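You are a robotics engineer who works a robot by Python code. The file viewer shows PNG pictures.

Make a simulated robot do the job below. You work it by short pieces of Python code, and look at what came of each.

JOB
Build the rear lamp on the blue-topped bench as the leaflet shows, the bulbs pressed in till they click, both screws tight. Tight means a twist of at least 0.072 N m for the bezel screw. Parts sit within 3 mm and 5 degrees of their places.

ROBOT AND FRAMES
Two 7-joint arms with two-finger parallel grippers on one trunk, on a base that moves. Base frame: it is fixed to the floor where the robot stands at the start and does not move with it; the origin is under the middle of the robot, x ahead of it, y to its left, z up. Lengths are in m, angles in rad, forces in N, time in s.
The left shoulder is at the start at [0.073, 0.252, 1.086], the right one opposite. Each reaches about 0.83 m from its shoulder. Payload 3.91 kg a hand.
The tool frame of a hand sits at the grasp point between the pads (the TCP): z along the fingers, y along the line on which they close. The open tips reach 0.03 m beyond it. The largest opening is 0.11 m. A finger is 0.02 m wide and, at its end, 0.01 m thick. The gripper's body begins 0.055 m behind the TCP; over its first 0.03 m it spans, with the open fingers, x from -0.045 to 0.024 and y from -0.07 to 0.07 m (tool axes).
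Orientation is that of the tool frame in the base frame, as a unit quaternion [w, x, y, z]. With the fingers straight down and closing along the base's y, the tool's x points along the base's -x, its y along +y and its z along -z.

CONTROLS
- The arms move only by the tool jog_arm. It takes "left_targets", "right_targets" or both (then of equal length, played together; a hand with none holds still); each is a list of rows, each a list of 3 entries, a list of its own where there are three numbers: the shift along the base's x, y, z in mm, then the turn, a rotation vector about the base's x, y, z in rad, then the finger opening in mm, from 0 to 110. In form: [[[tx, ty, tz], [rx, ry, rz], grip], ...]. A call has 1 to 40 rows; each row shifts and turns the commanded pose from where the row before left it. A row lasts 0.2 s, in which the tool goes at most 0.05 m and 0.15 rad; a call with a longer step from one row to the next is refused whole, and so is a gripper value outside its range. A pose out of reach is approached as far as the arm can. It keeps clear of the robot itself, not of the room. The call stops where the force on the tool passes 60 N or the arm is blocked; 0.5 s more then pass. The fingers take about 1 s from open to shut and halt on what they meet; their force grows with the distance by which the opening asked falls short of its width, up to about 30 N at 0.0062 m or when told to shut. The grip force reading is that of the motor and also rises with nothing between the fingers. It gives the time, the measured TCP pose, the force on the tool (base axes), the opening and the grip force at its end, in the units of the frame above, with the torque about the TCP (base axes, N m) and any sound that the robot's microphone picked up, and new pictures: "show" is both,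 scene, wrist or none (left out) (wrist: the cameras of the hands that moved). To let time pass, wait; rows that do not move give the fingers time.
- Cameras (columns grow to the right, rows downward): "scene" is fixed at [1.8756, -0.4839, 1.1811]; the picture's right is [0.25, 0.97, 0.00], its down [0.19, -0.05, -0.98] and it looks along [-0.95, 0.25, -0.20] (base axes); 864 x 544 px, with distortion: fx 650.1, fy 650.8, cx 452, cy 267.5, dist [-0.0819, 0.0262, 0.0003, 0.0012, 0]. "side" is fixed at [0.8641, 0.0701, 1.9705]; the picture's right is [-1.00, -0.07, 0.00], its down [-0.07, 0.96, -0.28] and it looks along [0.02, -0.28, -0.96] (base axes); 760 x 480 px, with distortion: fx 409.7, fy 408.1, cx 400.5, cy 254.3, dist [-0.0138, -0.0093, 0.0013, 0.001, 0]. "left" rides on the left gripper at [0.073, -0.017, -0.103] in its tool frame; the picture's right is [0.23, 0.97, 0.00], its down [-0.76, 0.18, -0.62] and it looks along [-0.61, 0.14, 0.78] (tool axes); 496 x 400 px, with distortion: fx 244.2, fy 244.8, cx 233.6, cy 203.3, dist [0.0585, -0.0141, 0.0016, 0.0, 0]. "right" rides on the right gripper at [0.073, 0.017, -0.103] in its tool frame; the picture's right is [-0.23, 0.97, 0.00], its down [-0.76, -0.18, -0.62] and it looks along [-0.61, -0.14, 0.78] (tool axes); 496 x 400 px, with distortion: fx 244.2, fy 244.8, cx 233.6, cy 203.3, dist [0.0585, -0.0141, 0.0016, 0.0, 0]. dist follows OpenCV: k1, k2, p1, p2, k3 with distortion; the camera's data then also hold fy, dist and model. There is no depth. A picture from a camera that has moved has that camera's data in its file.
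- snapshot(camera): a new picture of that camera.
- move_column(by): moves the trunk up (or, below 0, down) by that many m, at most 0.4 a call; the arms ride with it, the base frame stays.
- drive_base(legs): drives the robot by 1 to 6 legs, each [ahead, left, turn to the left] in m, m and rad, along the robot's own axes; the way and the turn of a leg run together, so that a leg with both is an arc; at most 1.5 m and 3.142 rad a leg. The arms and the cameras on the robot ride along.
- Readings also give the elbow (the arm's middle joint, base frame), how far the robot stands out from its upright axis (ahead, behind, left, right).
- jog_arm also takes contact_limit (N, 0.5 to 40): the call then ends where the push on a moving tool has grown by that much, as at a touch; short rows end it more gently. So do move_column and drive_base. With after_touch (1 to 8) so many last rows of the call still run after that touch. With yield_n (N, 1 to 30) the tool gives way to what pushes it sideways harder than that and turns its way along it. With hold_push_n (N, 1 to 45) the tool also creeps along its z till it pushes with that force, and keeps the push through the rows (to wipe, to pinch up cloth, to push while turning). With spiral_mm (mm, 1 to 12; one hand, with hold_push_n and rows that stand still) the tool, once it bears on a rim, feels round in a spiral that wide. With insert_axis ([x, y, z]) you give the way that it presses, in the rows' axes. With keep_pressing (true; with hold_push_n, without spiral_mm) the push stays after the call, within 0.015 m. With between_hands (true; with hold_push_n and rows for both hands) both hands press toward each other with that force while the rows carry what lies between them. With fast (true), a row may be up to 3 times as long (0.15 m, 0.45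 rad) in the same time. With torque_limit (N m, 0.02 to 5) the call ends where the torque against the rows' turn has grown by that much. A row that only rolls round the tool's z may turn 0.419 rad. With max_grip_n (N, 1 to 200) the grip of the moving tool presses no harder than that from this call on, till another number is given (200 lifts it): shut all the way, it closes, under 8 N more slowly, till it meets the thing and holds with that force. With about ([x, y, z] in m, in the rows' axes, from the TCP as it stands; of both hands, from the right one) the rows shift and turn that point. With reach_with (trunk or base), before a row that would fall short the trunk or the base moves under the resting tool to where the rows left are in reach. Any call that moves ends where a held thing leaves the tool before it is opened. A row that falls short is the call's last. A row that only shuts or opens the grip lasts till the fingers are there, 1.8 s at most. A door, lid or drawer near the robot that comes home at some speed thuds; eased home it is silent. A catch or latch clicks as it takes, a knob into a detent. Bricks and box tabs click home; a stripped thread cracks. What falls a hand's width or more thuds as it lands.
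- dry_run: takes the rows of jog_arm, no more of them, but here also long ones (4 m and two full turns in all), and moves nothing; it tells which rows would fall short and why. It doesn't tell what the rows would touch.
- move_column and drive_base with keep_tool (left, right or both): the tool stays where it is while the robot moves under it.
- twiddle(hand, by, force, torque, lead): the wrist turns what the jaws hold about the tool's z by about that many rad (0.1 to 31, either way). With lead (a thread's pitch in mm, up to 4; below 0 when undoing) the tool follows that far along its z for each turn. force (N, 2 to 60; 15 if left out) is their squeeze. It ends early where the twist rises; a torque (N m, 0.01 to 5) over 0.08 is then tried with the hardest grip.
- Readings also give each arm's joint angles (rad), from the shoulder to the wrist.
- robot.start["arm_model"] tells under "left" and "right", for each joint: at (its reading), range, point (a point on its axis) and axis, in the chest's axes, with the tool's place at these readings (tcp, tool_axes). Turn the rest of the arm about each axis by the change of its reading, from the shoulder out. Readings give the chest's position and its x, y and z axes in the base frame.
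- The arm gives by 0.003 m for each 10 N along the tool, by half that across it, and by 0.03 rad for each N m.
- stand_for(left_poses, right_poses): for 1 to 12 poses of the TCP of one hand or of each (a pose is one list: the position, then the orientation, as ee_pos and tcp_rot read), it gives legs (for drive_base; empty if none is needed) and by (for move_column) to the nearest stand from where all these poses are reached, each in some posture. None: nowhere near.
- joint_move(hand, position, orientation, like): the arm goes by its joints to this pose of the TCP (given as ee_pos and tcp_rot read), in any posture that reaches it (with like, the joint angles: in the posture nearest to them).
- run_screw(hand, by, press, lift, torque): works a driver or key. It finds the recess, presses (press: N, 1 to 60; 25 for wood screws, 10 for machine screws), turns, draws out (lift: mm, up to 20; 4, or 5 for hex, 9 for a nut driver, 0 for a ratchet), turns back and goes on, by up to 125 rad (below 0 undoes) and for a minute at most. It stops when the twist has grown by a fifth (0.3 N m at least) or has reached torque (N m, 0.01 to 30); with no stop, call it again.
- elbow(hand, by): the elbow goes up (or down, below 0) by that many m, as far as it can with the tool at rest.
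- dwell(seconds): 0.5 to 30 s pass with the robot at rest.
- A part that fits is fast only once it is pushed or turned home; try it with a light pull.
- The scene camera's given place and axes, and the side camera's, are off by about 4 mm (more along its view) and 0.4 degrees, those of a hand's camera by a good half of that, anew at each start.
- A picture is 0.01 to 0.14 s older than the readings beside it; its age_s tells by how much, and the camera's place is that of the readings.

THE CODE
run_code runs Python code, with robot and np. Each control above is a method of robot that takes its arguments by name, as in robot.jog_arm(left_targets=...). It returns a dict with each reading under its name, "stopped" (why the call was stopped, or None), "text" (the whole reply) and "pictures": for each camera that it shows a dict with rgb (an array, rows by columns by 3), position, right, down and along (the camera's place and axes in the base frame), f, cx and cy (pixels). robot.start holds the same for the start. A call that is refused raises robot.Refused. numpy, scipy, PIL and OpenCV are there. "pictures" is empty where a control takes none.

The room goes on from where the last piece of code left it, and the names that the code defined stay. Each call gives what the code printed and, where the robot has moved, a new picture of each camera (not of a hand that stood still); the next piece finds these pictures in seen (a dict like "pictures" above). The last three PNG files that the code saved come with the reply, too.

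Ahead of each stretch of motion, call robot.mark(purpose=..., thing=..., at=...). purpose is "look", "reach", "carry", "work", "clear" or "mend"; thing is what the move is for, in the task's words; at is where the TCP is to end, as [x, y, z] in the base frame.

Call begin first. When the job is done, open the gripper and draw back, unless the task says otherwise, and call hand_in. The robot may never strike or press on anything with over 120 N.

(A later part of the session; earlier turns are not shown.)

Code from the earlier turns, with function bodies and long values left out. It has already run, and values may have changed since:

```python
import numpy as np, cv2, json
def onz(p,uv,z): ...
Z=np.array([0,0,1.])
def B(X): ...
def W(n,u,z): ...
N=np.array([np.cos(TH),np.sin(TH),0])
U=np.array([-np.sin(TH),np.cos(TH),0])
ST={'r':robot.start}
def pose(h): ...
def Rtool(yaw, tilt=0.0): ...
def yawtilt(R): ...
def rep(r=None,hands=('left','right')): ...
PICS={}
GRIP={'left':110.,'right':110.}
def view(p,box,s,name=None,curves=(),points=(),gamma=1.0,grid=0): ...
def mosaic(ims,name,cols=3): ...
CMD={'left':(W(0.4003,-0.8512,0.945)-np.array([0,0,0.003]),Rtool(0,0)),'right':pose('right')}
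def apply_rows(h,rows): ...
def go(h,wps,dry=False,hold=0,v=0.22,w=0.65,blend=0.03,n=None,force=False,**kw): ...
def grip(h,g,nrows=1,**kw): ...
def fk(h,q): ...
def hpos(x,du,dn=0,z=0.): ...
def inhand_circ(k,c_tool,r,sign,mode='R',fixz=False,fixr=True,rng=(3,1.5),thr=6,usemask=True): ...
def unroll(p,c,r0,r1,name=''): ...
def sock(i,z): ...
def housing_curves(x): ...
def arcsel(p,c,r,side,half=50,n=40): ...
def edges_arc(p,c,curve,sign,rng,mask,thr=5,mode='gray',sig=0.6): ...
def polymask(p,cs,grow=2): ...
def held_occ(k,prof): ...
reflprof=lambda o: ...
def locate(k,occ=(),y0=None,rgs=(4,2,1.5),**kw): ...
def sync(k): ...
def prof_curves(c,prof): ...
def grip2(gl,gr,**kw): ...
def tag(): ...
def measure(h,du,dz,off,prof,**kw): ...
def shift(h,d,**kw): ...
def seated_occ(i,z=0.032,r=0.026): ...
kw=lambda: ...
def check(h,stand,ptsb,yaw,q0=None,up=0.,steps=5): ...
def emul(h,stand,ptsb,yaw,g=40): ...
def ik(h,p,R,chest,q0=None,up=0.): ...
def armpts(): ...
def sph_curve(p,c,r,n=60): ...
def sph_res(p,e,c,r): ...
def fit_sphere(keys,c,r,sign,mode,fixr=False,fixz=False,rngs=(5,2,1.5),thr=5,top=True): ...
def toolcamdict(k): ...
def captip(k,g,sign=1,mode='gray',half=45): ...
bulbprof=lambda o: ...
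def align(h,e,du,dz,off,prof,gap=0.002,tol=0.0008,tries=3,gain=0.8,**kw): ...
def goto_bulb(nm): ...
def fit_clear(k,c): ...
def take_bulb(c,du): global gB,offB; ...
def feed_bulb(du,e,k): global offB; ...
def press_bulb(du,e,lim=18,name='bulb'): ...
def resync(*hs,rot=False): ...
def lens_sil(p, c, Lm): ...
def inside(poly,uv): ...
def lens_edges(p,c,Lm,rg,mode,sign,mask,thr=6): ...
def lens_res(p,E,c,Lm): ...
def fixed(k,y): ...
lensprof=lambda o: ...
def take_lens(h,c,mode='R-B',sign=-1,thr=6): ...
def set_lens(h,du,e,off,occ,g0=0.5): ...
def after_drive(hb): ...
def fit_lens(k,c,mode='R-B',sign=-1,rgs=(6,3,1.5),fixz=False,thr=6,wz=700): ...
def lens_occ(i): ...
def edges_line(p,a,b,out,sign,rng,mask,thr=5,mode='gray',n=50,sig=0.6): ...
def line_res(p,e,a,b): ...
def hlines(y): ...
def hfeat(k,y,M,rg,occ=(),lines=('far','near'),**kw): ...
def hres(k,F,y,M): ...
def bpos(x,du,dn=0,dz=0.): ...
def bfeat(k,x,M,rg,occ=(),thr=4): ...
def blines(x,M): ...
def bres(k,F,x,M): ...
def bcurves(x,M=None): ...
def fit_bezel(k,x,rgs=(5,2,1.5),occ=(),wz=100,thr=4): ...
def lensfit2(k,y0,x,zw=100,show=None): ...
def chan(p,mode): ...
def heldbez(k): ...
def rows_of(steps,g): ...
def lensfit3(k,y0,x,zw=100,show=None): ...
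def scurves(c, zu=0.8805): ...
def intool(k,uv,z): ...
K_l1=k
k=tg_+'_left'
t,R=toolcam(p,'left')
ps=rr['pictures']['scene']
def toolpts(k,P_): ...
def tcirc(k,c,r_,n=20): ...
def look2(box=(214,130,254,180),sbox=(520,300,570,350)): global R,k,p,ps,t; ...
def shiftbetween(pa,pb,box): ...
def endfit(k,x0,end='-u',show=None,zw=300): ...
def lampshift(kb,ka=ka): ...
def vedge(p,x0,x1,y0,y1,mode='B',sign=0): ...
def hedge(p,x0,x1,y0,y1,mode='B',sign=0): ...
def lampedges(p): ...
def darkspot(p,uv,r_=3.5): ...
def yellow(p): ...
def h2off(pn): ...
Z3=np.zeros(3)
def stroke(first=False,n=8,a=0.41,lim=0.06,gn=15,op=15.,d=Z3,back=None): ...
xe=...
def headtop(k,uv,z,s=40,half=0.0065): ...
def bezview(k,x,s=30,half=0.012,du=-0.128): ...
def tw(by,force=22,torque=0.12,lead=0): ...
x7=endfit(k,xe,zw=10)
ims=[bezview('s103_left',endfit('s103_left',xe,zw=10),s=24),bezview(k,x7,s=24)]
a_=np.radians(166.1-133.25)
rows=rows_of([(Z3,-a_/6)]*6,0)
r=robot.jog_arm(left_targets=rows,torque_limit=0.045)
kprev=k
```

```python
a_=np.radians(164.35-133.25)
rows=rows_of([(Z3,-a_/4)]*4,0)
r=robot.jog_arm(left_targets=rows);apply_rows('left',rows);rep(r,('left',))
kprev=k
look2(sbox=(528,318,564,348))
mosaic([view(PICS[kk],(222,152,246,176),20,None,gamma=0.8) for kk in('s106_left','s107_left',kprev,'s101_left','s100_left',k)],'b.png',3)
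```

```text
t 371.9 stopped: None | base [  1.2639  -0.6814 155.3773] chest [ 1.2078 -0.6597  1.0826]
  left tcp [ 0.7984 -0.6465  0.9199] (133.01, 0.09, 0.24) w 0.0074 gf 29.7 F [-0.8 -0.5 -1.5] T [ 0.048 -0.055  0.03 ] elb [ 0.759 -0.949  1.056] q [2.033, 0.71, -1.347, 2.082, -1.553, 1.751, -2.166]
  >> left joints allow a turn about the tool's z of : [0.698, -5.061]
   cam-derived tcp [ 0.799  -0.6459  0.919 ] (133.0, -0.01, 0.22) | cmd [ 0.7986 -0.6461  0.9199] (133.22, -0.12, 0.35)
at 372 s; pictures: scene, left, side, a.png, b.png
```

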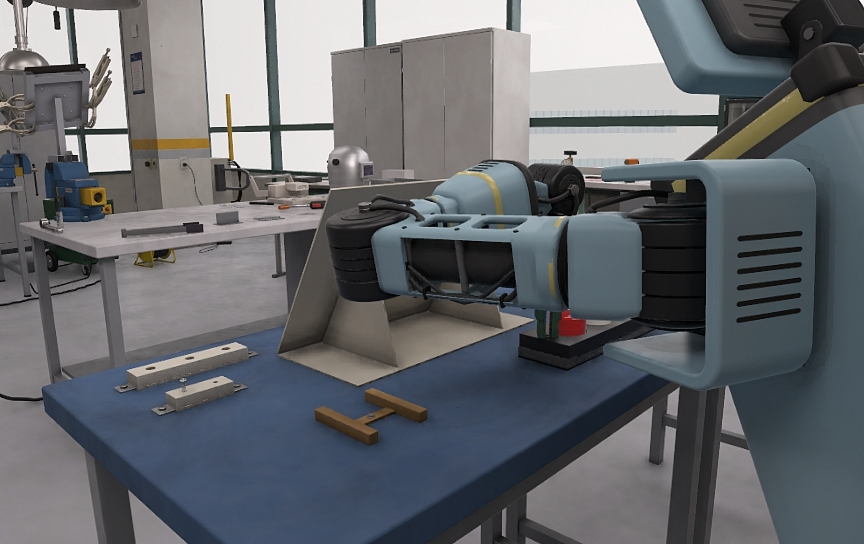

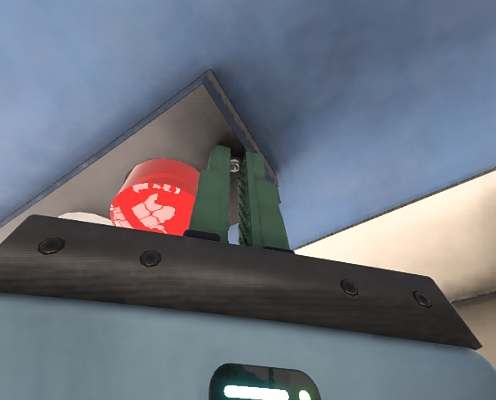

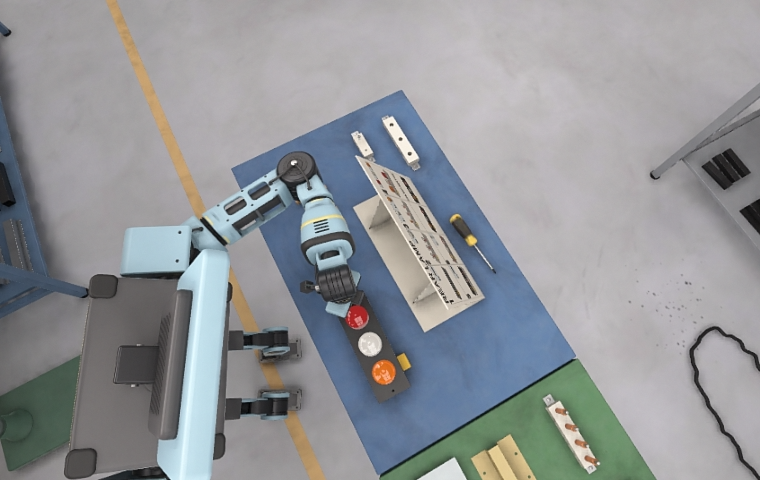

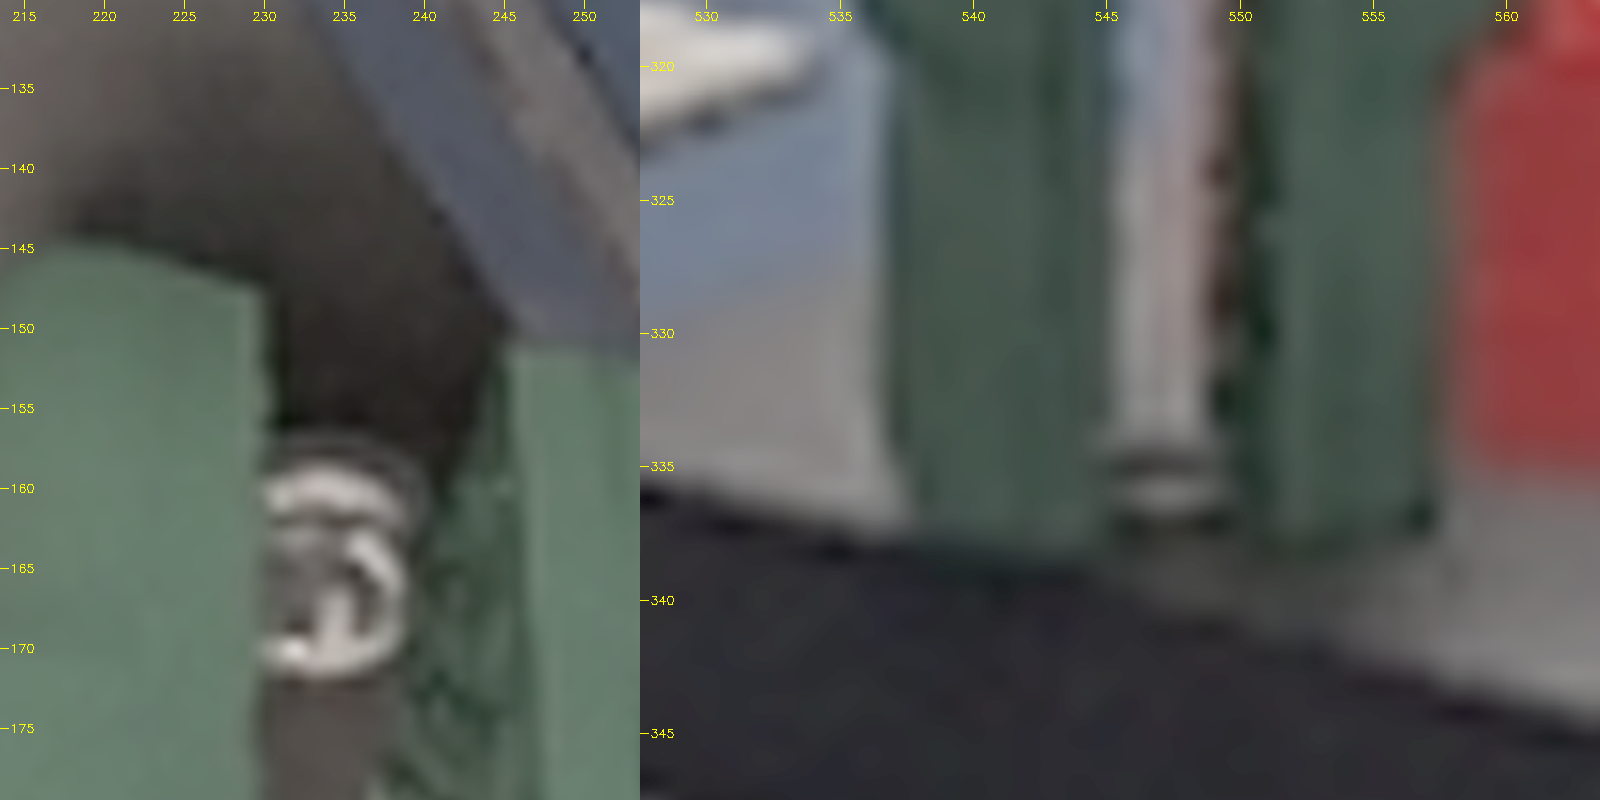

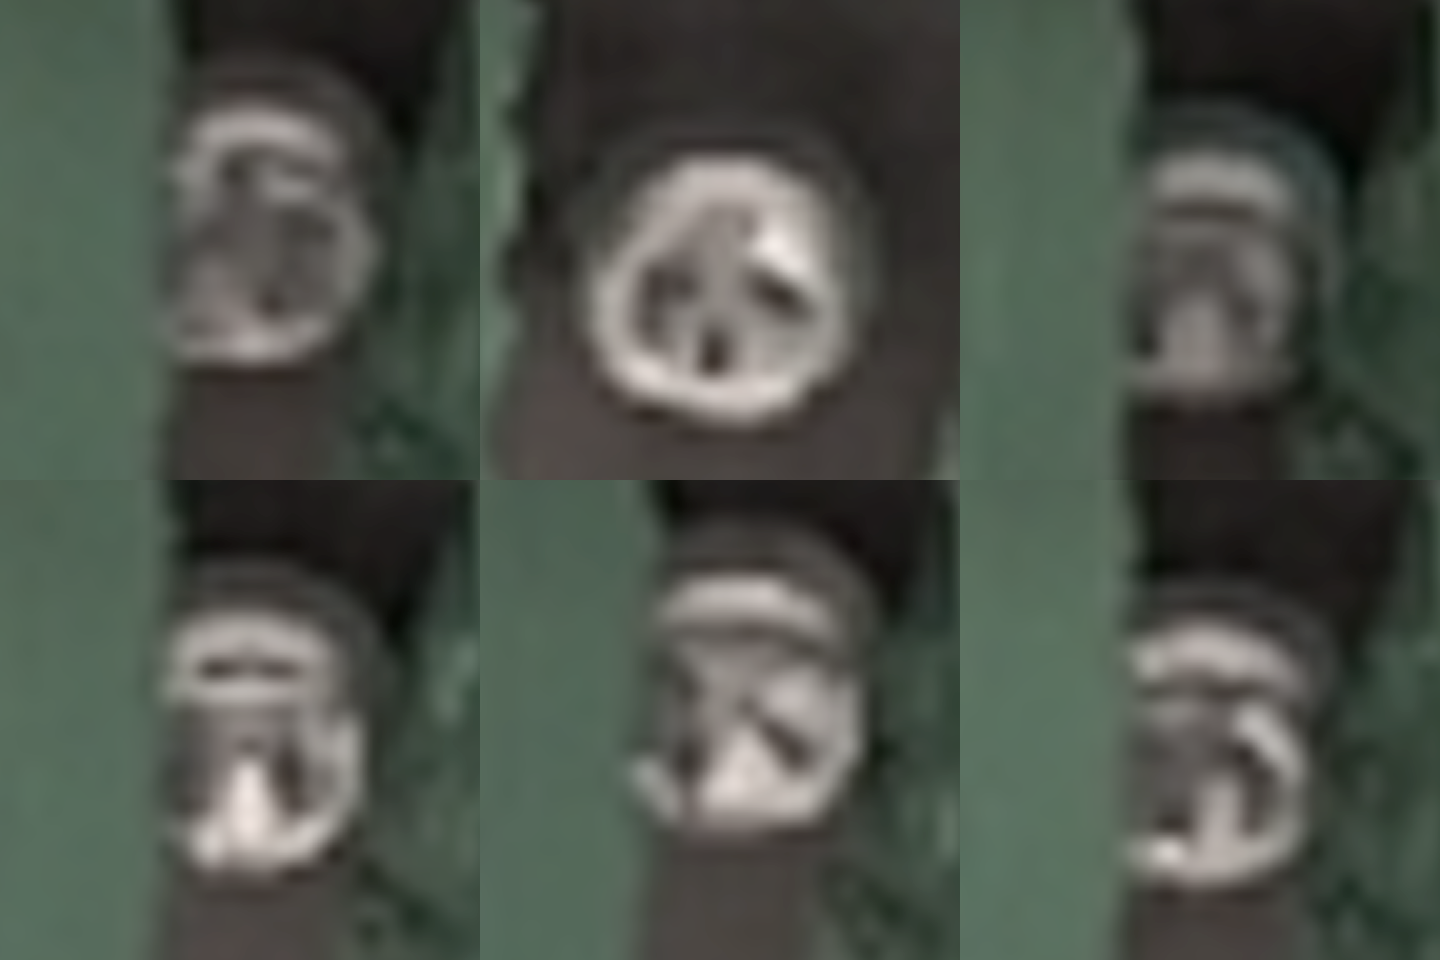

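```python
def probe(lim,a=0.025,n=4,rest=1.0):
    r0=robot.dwell(seconds=rest)
    rows=rows_of([(Z3,-a)]*n,0)
    r=robot.jog_arm(left_targets=rows,torque_limit=lim);apply_rows('left',rows);ST['r']=r
    print('limit',lim,'| before Tz',r0['left_torque'][2],'q7',r0['left_joint angles'][6],'mean F',r0['left_mean force'],'| after Tz',r['left_torque'][2],'q7',r['left_joint angles'][6],'|',r['stopped'],[ (k_,v) for k_,v in r.items() if 'sound' in k_ or 'heard' in k_])
    if r['stopped']: resync('left',rot=True)
    return r
r=probe(0.07)
```

```text
limit 0.07 | before Tz -0.02 q7 -2.166 mean F [0.05, -0.56, -0.17] | after Tz -0.03 q7 -2.218 | stopped in row 3 (left hand): the torque grew by the amount asked; the commanded pose is now the measured one []
at 374 s; pictures: scene, left, side
```

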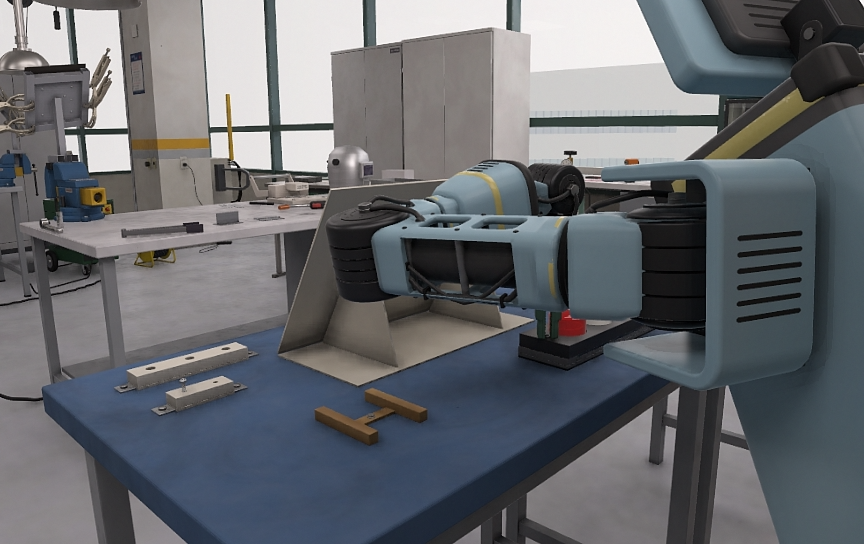

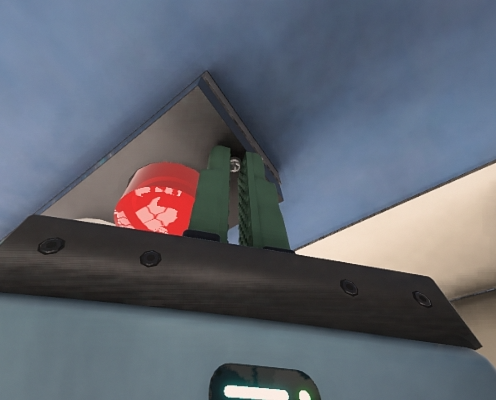

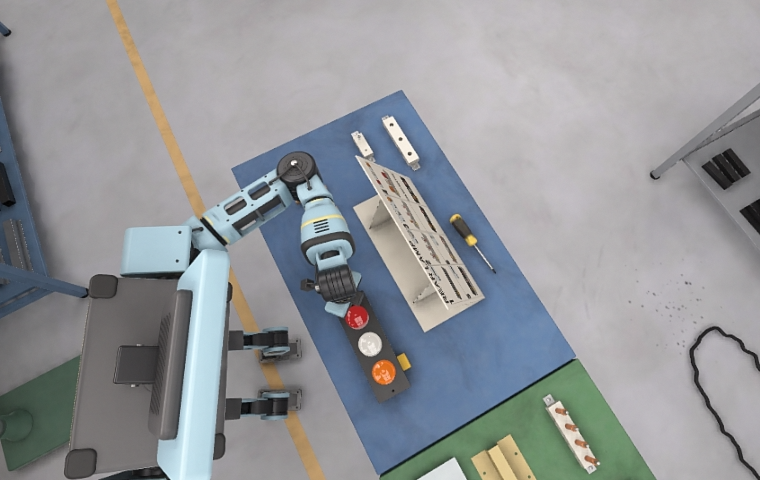

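```python
r=probe(0.11)
```

```text
limit 0.11 | before Tz -0.02 q7 -2.218 mean F [-0.05, -0.14, 0.02] | after Tz 0.08 q7 -2.313 | None []
at 376 s; pictures: scene, left, side
```

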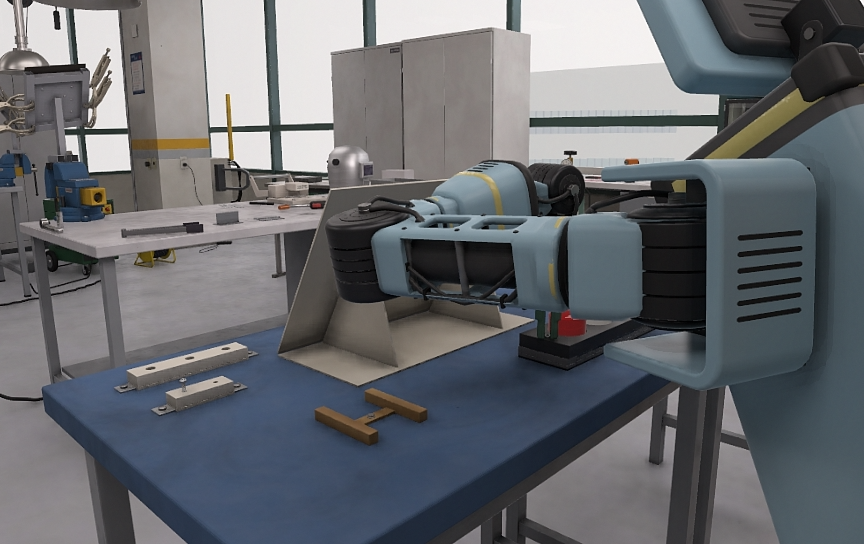

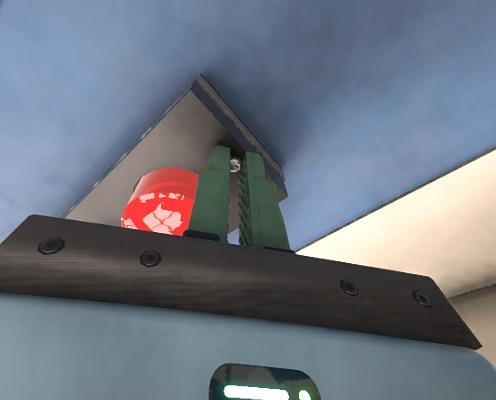

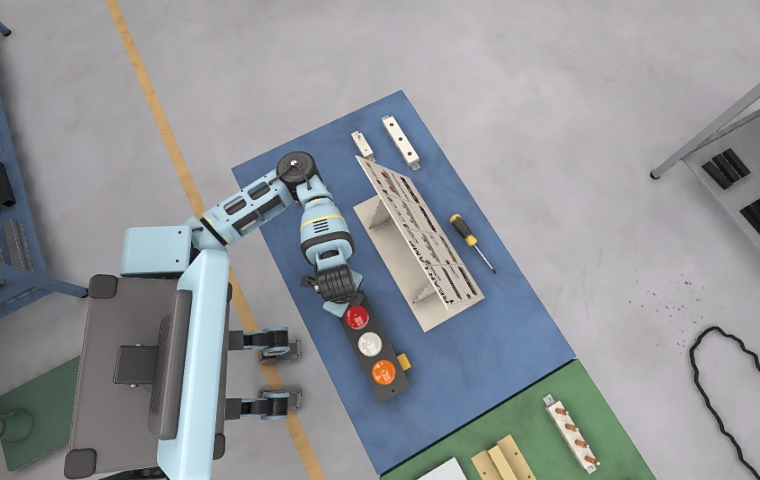

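```python
print(list(robot.snapshot(camera='left').keys()))
def tsample(n=8):
    o=[robot.dwell(seconds=0.5) for i in range(n)]
    L_=np.array([q['left_torque'] for q in o]);R_=np.array([q['right_torque'] for q in o])
    print('left Tz',L_[:,2].tolist(),'mean',L_[:,2].mean().round(3),'| right Tz',R_[:,2].tolist(),'sd all',R_.std().round(3),'| Fz',np.mean([q['left_mean force'][2] for q in o]).round(2));return L_[:,2]
tsample(8)
```

```text
['stopped', 'text', 'taken', 'pictures']
left Tz [0.03, 0.05, 0.0, 0.01, 0.03, 0.02, 0.0, 0.05] mean 0.024 | right Tz [-0.02, -0.01, -0.02, -0.02, 0.04, 0.0, -0.03, -0.01] sd all 0.019 | Fz 2.54
at 381 s; pictures: scene, side
```

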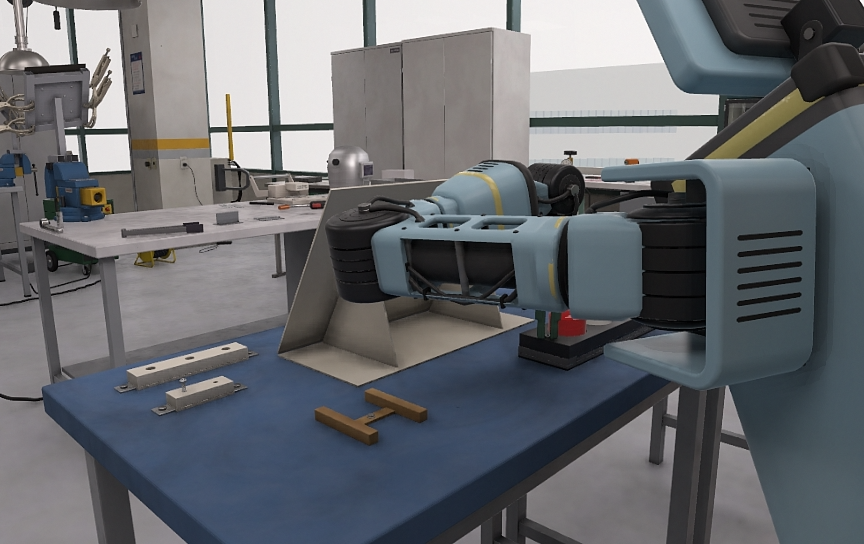

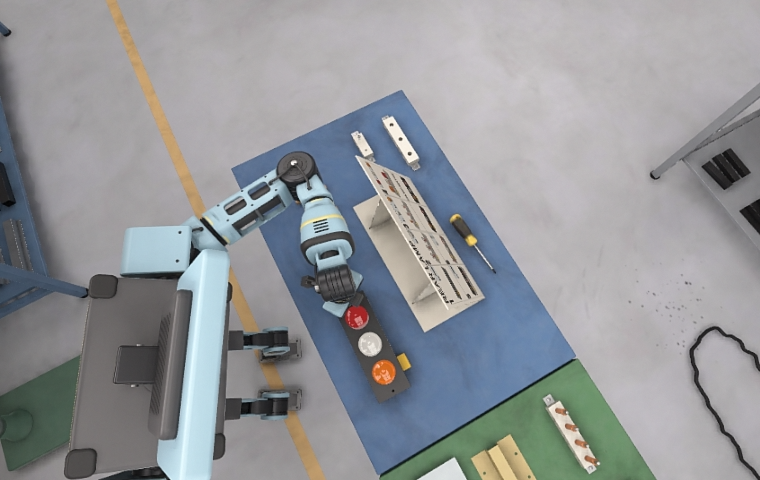

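```python
yw=yawtilt(pose('left')[1])[0]%360
back=np.radians(268-yw);m=int(np.ceil(back/0.41))
rows=[[[0,0,0],[0,0,0],15.]]+rows_of([(Z*0.0006/m,back/m)]*m+[(Z3,0)]*2,15)
r=robot.jog_arm(left_targets=rows,max_grip_n=200);apply_rows('left',rows);rep(r,('left',))
look2(sbox=(528,318,564,348));xe_=endfit(k,xe,zw=10);K_a=k
r=grip('left',0)
b0=r['left_torque'][2]
a_=np.radians(135);rows=rows_of([(Z3,-(a_-0.06)/20)]*20+[(Z3,-0.02)]*3,0)
r=robot.jog_arm(left_targets=rows,torque_limit=float(np.clip(0.14-b0,0.12,0.16)));apply_rows('left',rows);rep(r,('left',))
if r['stopped']: resync('left',rot=True)
kprev=k
look2(sbox=(528,318,564,348))
mosaic([view(PICS[kk],(222,152,246,176),20,None,gamma=0.8) for kk in('s106_left','s110_left',k)],'b.png',3)
print(lampedges(ps))
```

```text
t 383.1 stopped: None | base [  1.264   -0.6813 155.3773] chest [ 1.2081 -0.6591  1.0803]
  left tcp [ 0.7987 -0.6449  0.9199] (-92.34, 0.09, 0.31) w 0.015 gf 0.1 F [-0.3  0.5  0. ] T [-0.008 -0.031 -0.03 ] elb [ 0.761 -0.946  1.055] q [2.046, 0.709, -1.349, 2.075, -1.536, 1.749, 0.182]
  >> left_mean force : [-0.09, 0.38, 0.27]
  >> right_mean force : [-0.24, -0.04, -0.12]
  >> left joints allow a turn about the tool's z of : [3.142, -2.793]
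   cam-derived tcp [ 0.7975 -0.6446  0.9209] (-92.19, 0.06, 0.32) | cmd [ 0.7978 -0.6458  0.9178] (-92.48, -0.1, 0.26)
Traceback (most recent call last):
  File "code133", line 6, in <module>
    look2(sbox=(528,318,564,348));xe_=endfit(k,xe,zw=10);K_a=k
                                      ~~~~~~^^^^^^^^^^^^
  File "code105", line 15, in endfit
    s=least_squares(lambda v:np.r_[np.concatenate([line_res(p,e,*blines(v,BM)[nm][:2]) for nm,e in F])*1000,(v[3]-x0[3])*zw],x,loss='soft_l1',f_scale=0.2,x_scale=1e-3);x=s.x
  File "code105", line 15, in <lambda>
    s=least_squares(lambda v:np.r_[np.concatenate([line_res(p,e,*blines(v,BM)[nm][:2]) for nm,e in F])*1000,(v[3]-x0[3])*zw],x,loss='soft_l1',f_scale=0.2,x_scale=1e-3);x=s.x
                                   ~~~~~~~~~~~~~~^^^^^^^^^^^^^^^^^^^^^^^^^^^^^^^^^^^^^^^^^^^^^^^^^^^^^
ValueError: need at least one array to concatenate
at 383 s; pictures: scene, left, side, a.png
```

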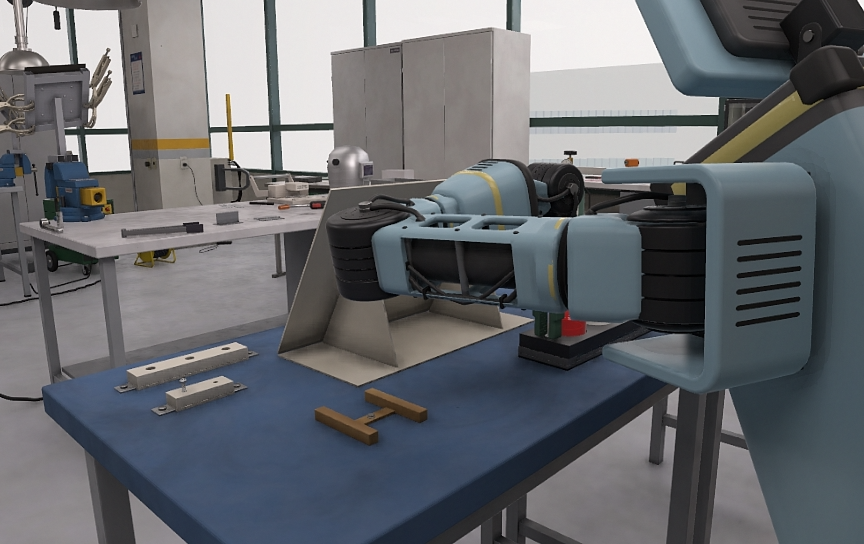

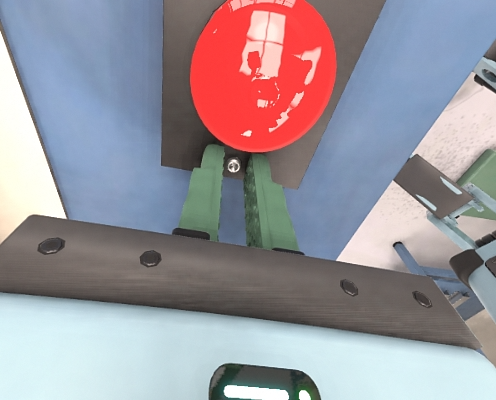

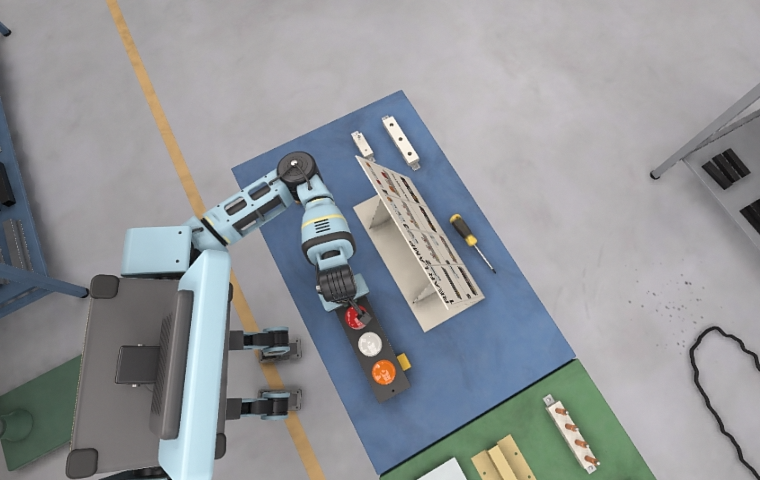

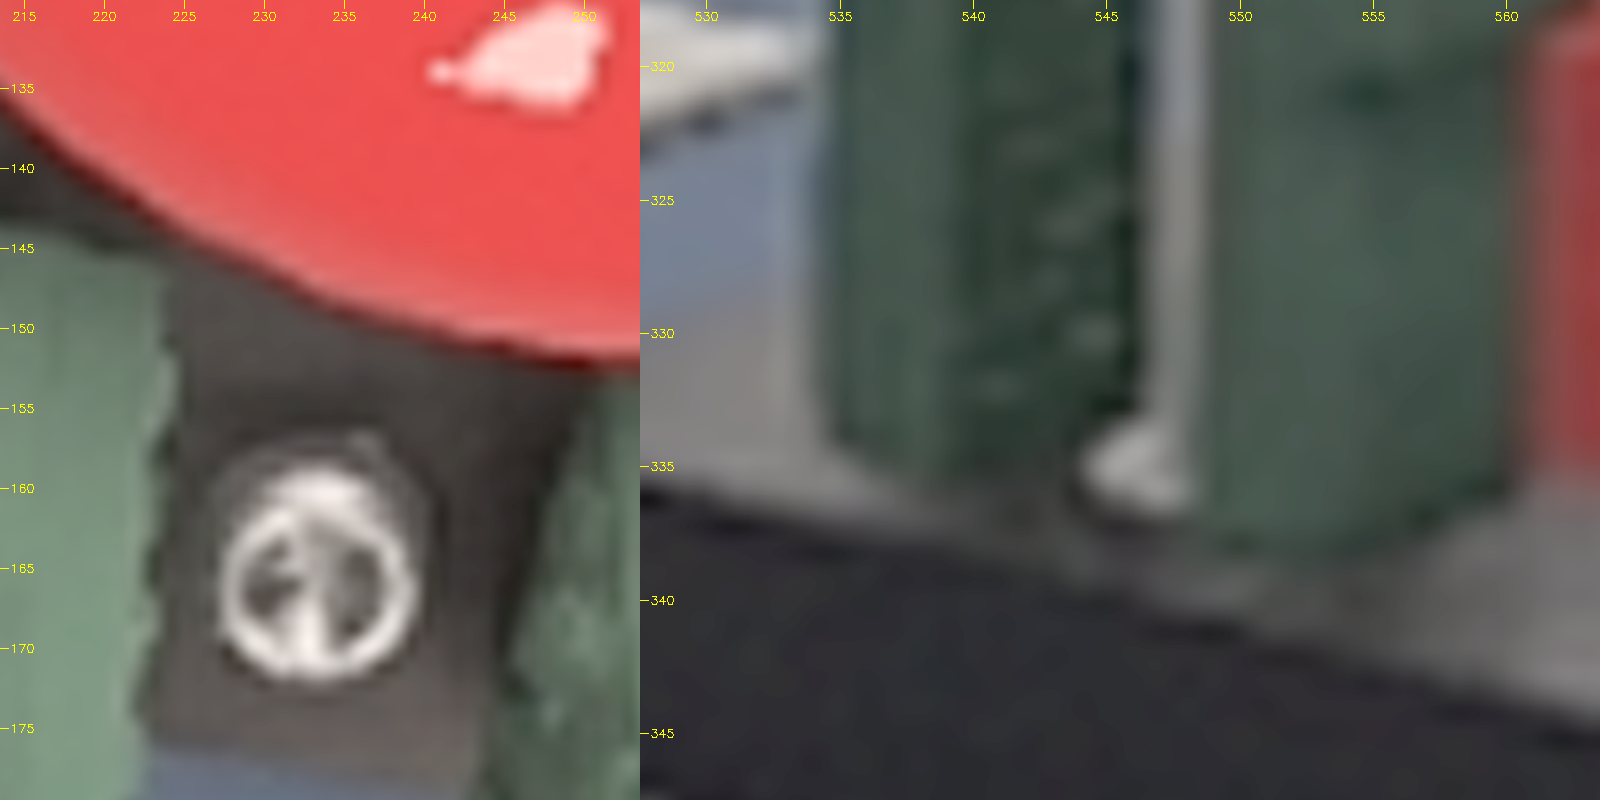

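```python
K_a=k
r=grip('left',0)
b0=r['left_torque'][2]
a_=np.radians(134.6);rows=rows_of([(Z3,-(a_-0.06)/20)]*20+[(Z3,-0.02)]*3,0)
r=robot.jog_arm(left_targets=rows,torque_limit=float(np.clip(0.14-b0,0.12,0.16)));apply_rows('left',rows);rep(r,('left',))
if r['stopped']: resync('left',rot=True)
look2(sbox=(528,318,564,348))
mosaic([view(PICS[kk],(222,152,246,176),20,None,gamma=0.8) for kk in('s106_left','s110_left',k)],'b.png',3)
print(lampedges(ps))
```

```text
t 383.7 stopped: None | base [  1.264   -0.6813 155.3773] chest [ 1.2082 -0.6591  1.0803]
  left tcp [ 0.7987 -0.6449  0.92  ] (-92.08, -0.01, 0.26) w 0.0072 gf 29.7 F [-0.4  0.4 -0.5] T [0.014 0.003 0.04 ] elb [ 0.761 -0.946  1.055] q [2.046, 0.709, -1.349, 2.075, -1.536, 1.749, 0.183]
  >> left_mean force : [0.27, 0.26, 0.13]
  >> right_mean force : [-0.12, 0.06, 0.09]
  >> left joints allow a turn about the tool's z of : [3.142, -2.793]
t 390.2 stopped: None | base [  1.2638  -0.6813 155.3773] chest [ 1.2093 -0.6596  1.0816]
  left tcp [ 0.797  -0.6464  0.919 ] (133.14, 0.07, 0.36) w 0.0076 gf 29.6 F [ 0.3 -0.3  0.2] T [ 0.053 -0.046  0.05 ] elb [ 0.762 -0.947  1.053] q [2.033, 0.709, -1.344, 2.082, -1.552, 1.756, -2.164]
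  >> left joints allow a turn about the tool's z of : [0.698, -5.061]
   cam-derived tcp [ 0.7983 -0.6455  0.9185] (133.18, -0.06, 0.31) | cmd [ 0.7978 -0.6458  0.9178] (132.92, -0.1, 0.26)
{'bezL': 518.85, 'houL': 517.61, 'redR': 584.83, 'houEnd': 363.49, 'houSide': 363.73, 'bezEnd': 343.54, 'bezSide': 339.21, 'leaf': 533.14}
at 390 s; pictures: scene, left, side, a.png, b.png
```

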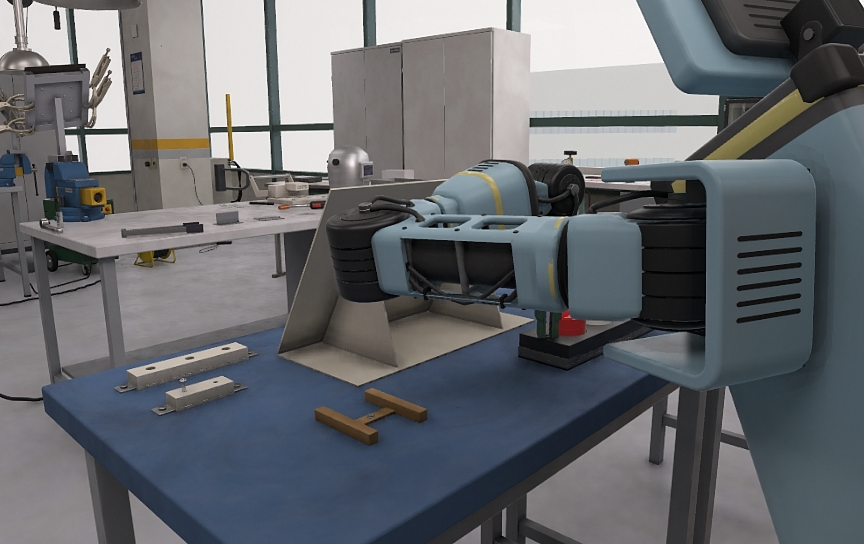

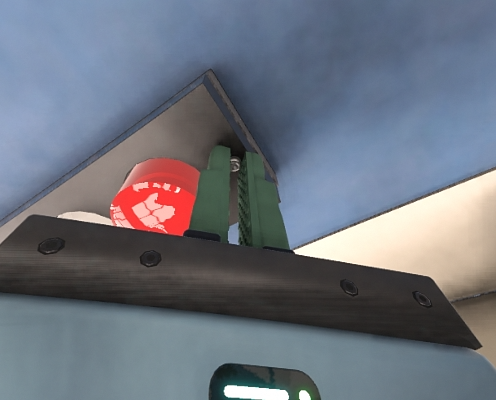

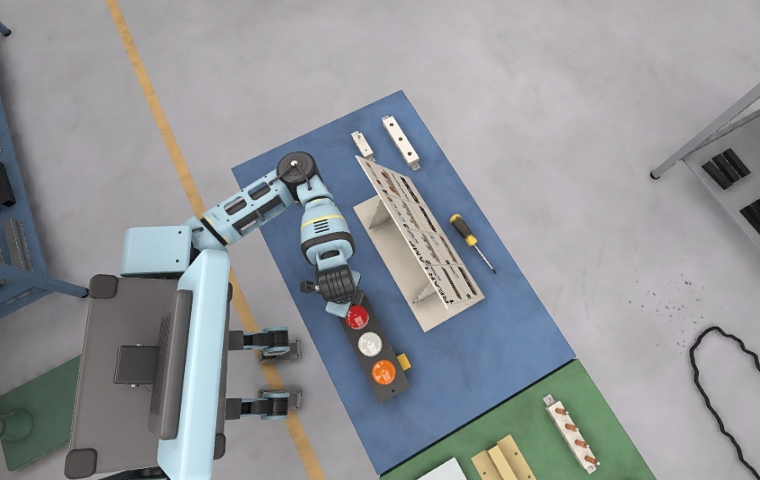

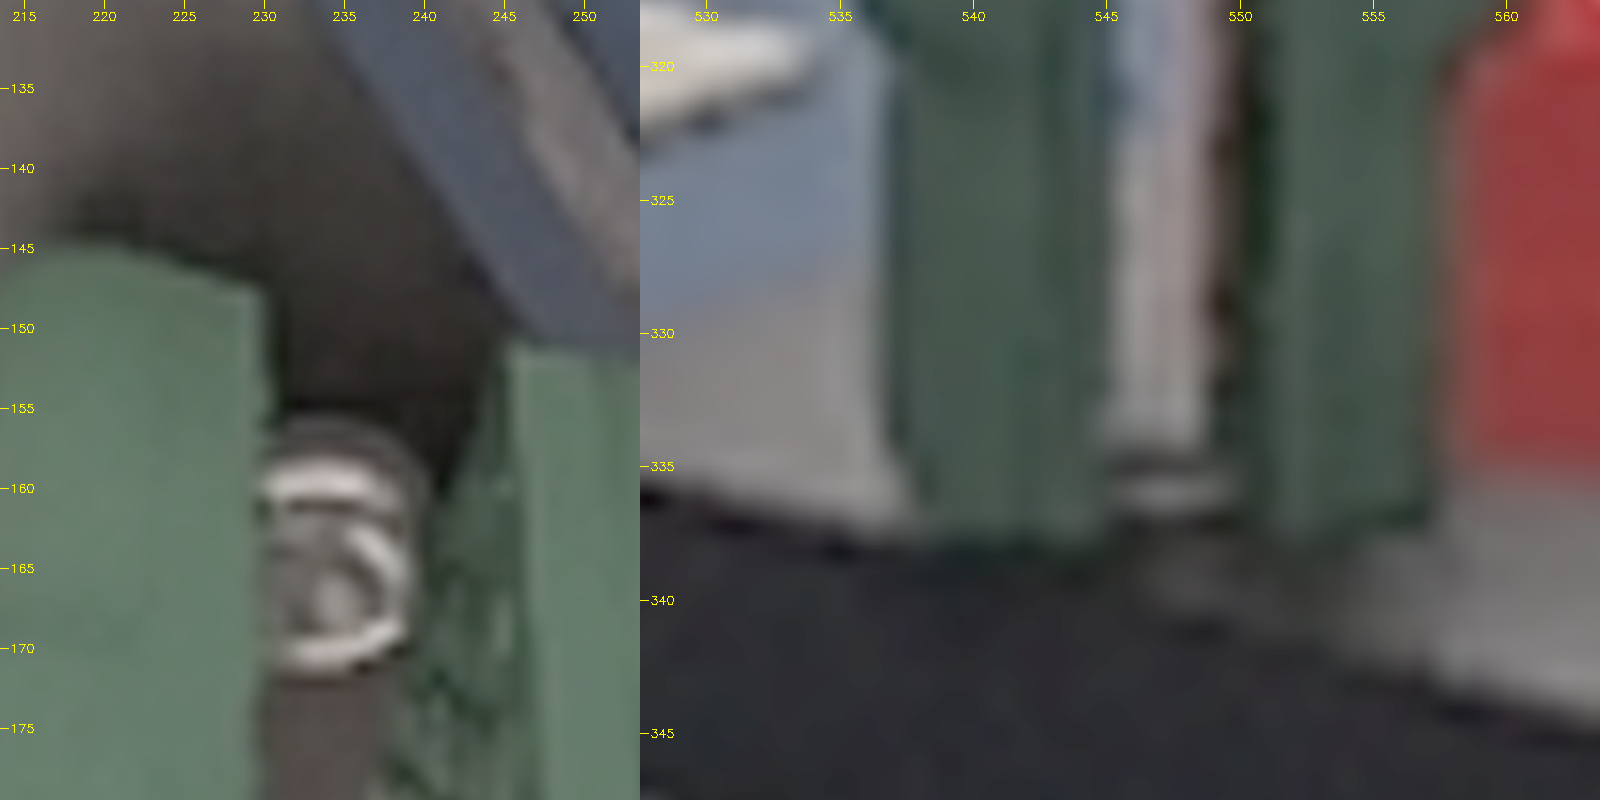

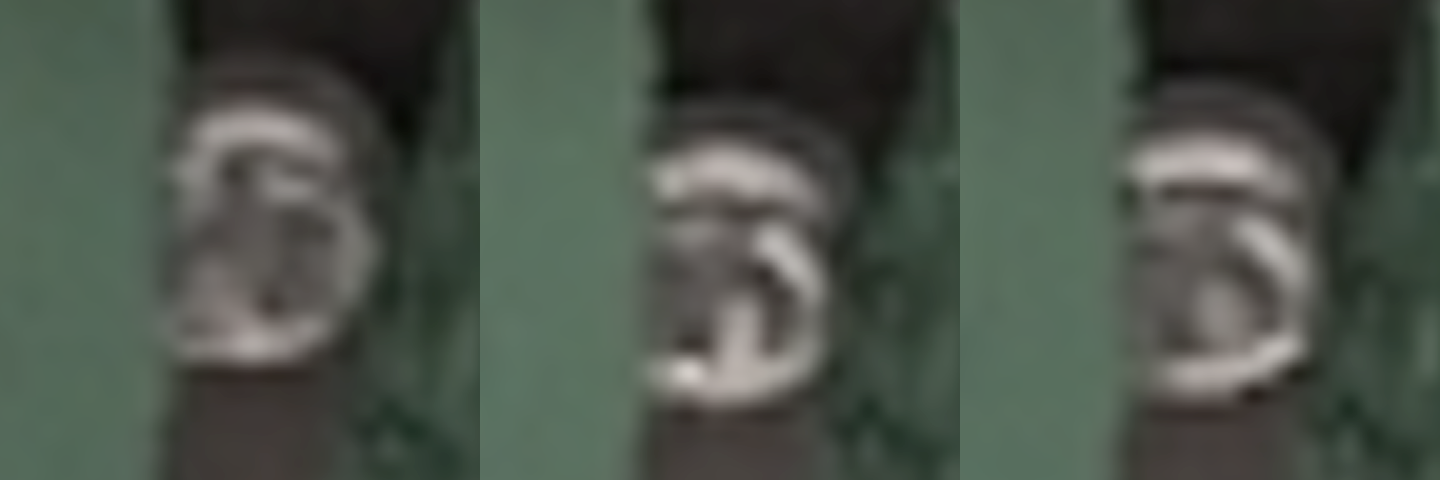

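```python
pl=PICS[K_l1]
view(pl,(255,150,295,185),22,'a.png',grid=5,curves=scurves(W(0.5465,-1.088,0.88)))
for uv,z in(((273.2,167.3),0.8825),((234.2,127.2),0.8685)): print(B(onz(pl,uv,z)))
```

```text
[ 0.5492 -1.0851  0.8825]
[ 0.5477 -1.0428  0.8685]
at 390 s; pictures: a.png
```

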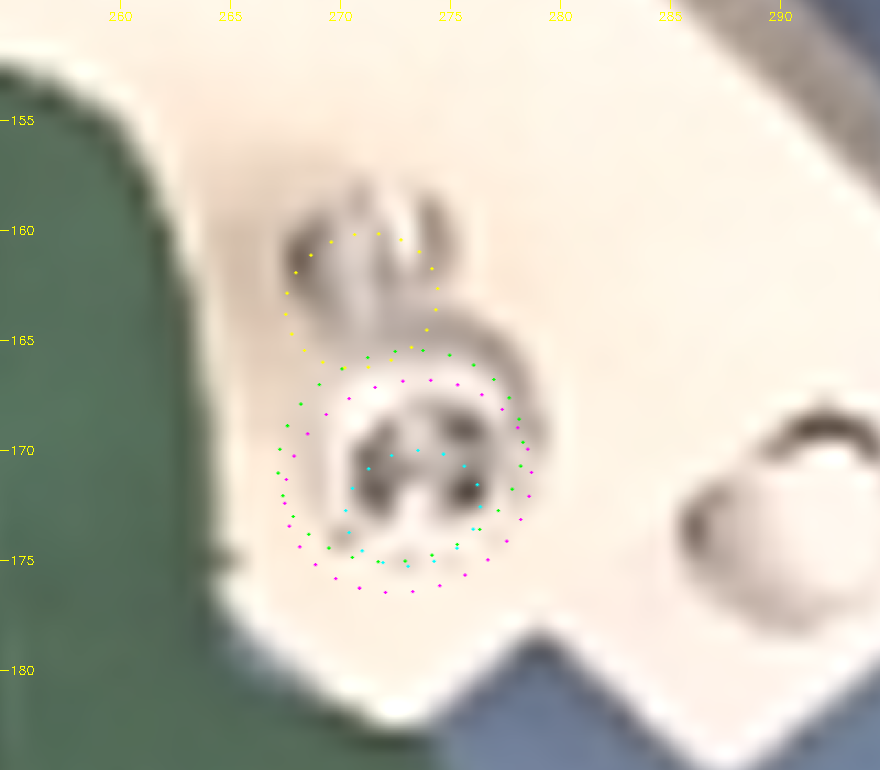

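```python
S2=onz(pl,(273.6,169.3),0.8815);print(B(S2))
robot.mark(purpose='clear',thing='bezel screw',at=[float(v) for v in CMD['left'][0]+Z*0.06])
r=grip('left',15)
p0=CMD['left'][0]
robot.mark(purpose='reach',thing='second bezel screw',at=[float(v) for v in S2+Z*0.027])
wps=[(p0+Z*0.02,None,None),(p0+Z*0.055-U*0.02,Rtool(140,0),None),(W(0.79,-0.84,0.98),Rtool(185,0),22),(W(0.72,-1.03,0.98),Rtool(210,0),None),(S2+Z*0.075+N*0.04,None,None),(S2+Z*0.046,None,None)]
r=go('left',wps,hold=3,v=0.22,blend=0.02)
look2(sbox=(165,350,215,400))
print(R.T@(S2-t))
```

```text
[ 0.5479 -1.0873  0.8815]
t 390.7 stopped: None | base [  1.2639  -0.6814 155.3773] chest [ 1.2093 -0.6596  1.0816]
  left tcp [ 0.797  -0.6464  0.9189] (133.14, 0.07, 0.36) w 0.0145 gf 0.1 F [0.8 0.1 1.1] T [-0.017  0.011  0.02 ] elb [ 0.762 -0.947  1.053] q [2.032, 0.709, -1.344, 2.082, -1.552, 1.756, -2.166]
  >> left_mean force : [-0.19, -0.05, 0.11]
  >> right_mean force : [0.78, -0.04, 0.15]
  >> left joints allow a turn about the tool's z of : [0.698, -5.061]
t 395.0 stopped: None | base [  1.264   -0.6813 155.3773] chest [ 1.2112 -0.6602  1.0945]
  left tcp [ 0.5485 -1.0878  0.9268] (-149.76, -0.12, -0.2) w 0.0212 gf 0.0 F [-0.2 -0.3  0.1] T [0.01  0.053 0.01 ] elb [ 0.852 -1.12   1.076] q [1.962, 1.3, -1.244, 1.086, -1.689, 1.714, -2.414]
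  >> left_mean force : [-0.49, -0.48, 0.1]
  >> right_mean force : [0.04, 0.11, -0.06]
  >> left joints allow a turn about the tool's z of : [0.524, -5.411]
   cam-derived tcp [ 0.5496 -1.0873  0.9279] (-149.74, -0.14, -0.06) | cmd [ 0.5479 -1.0873  0.9275] (-150.0, 0.0, -0.0)
[-0.0016 -0.0009  0.0464]
at 395 s; pictures: scene, left, side, a.png
```

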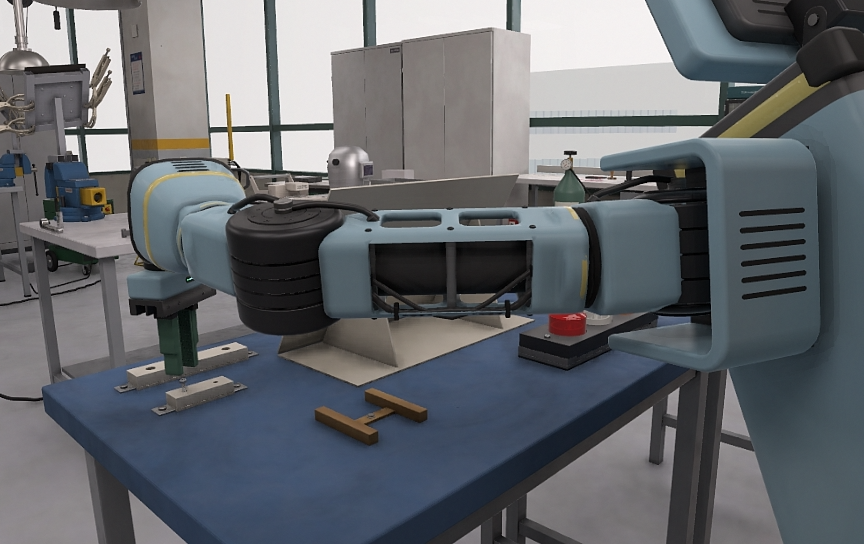

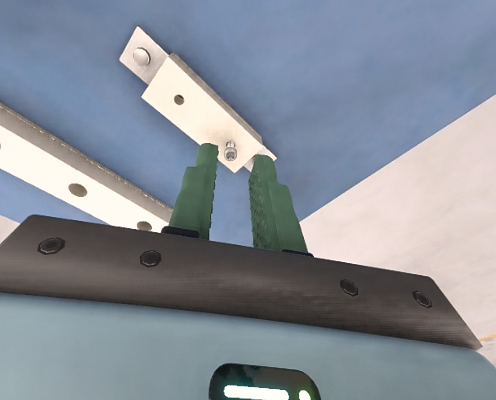

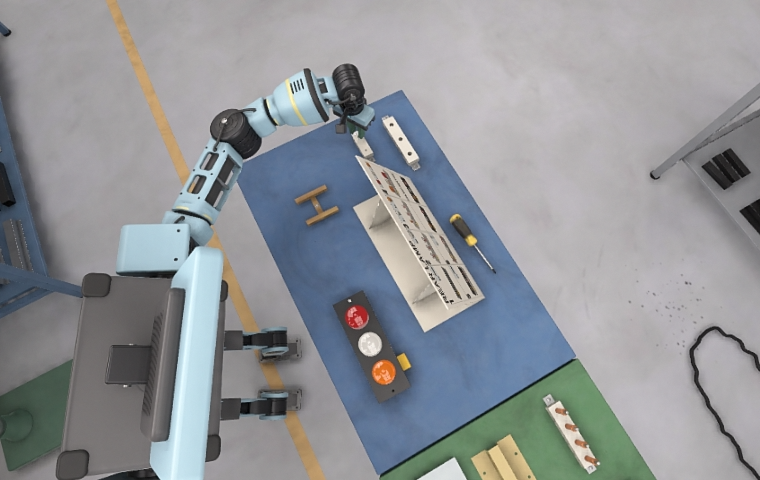

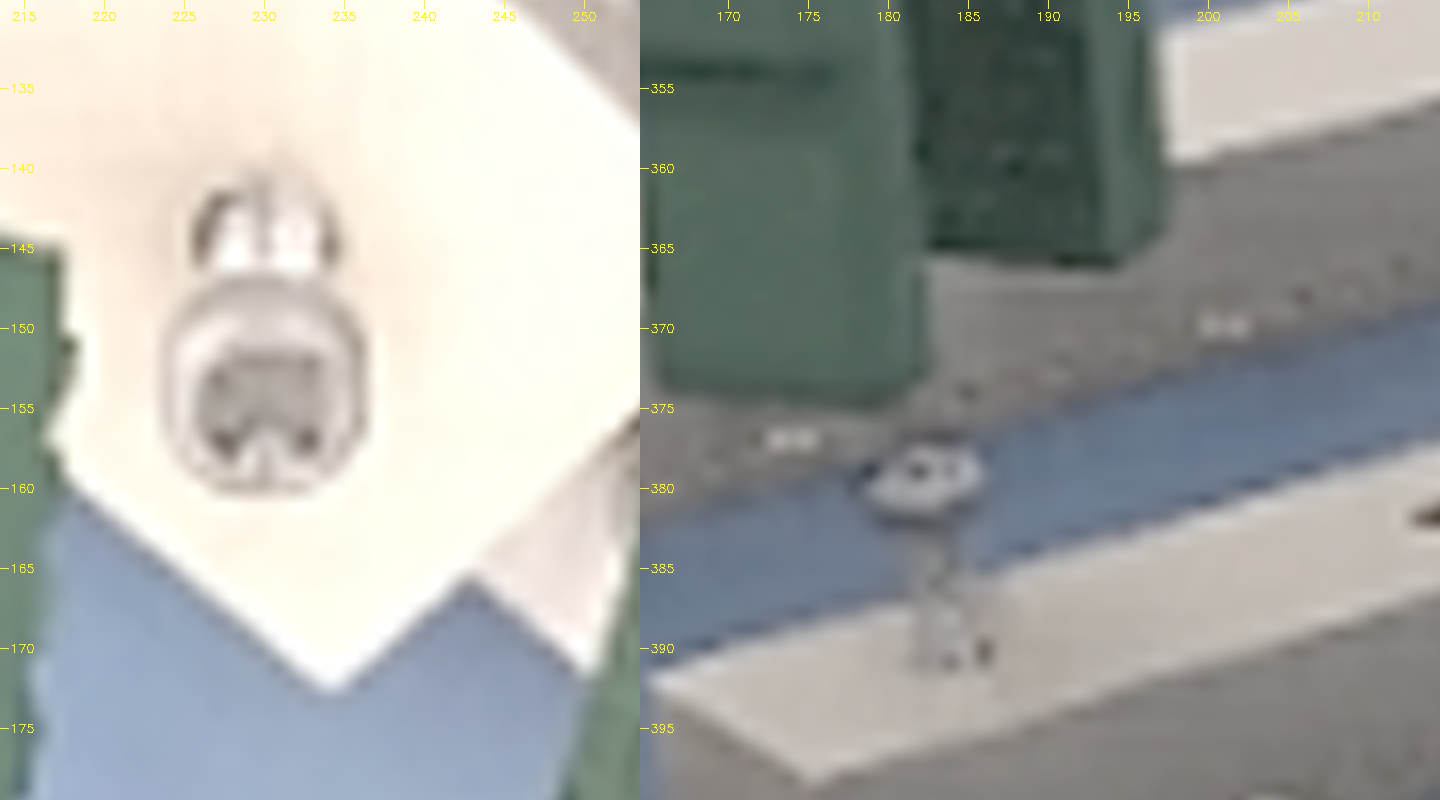

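```python
e=intool(k,(230.1,153.4),0.0458);print(e)
d=R@np.array([e[0]*0.7,(e[1]-0.0002)*0.85,0.0182])
r=shift('left',d,hold=2,n=3)
look2(sbox=(165,350,215,400))
```

```text
[-0.0017 -0.0019  0.0458]
t 396.1 stopped: None | base [  1.264   -0.6813 155.3773] chest [ 1.2113 -0.6602  1.0945]
  left tcp [ 0.5469 -1.0869  0.9098] (-149.76, -0.02, -0.26) w 0.0212 gf 0.0 F [ 0.6 -0.2 -0.9] T [-0.006  0.028 -0.03 ] elb [ 0.85  -1.115  1.07 ] q [1.925, 1.292, -1.251, 1.073, -1.681, 1.672, -2.416]
  >> left_mean force : [0.04, -0.41, -0.04]
  >> right_mean force : [-0.23, -0.5, -0.02]
  >> left joints allow a turn about the tool's z of : [0.524, -5.411]
   cam-derived tcp [ 0.5462 -1.0859  0.9103] (-149.7, -0.17, -0.2) | cmd [ 0.546  -1.0863  0.9093] (-150.0, 0.0, -0.0)
at 396 s; pictures: scene, left, side, a.png
```

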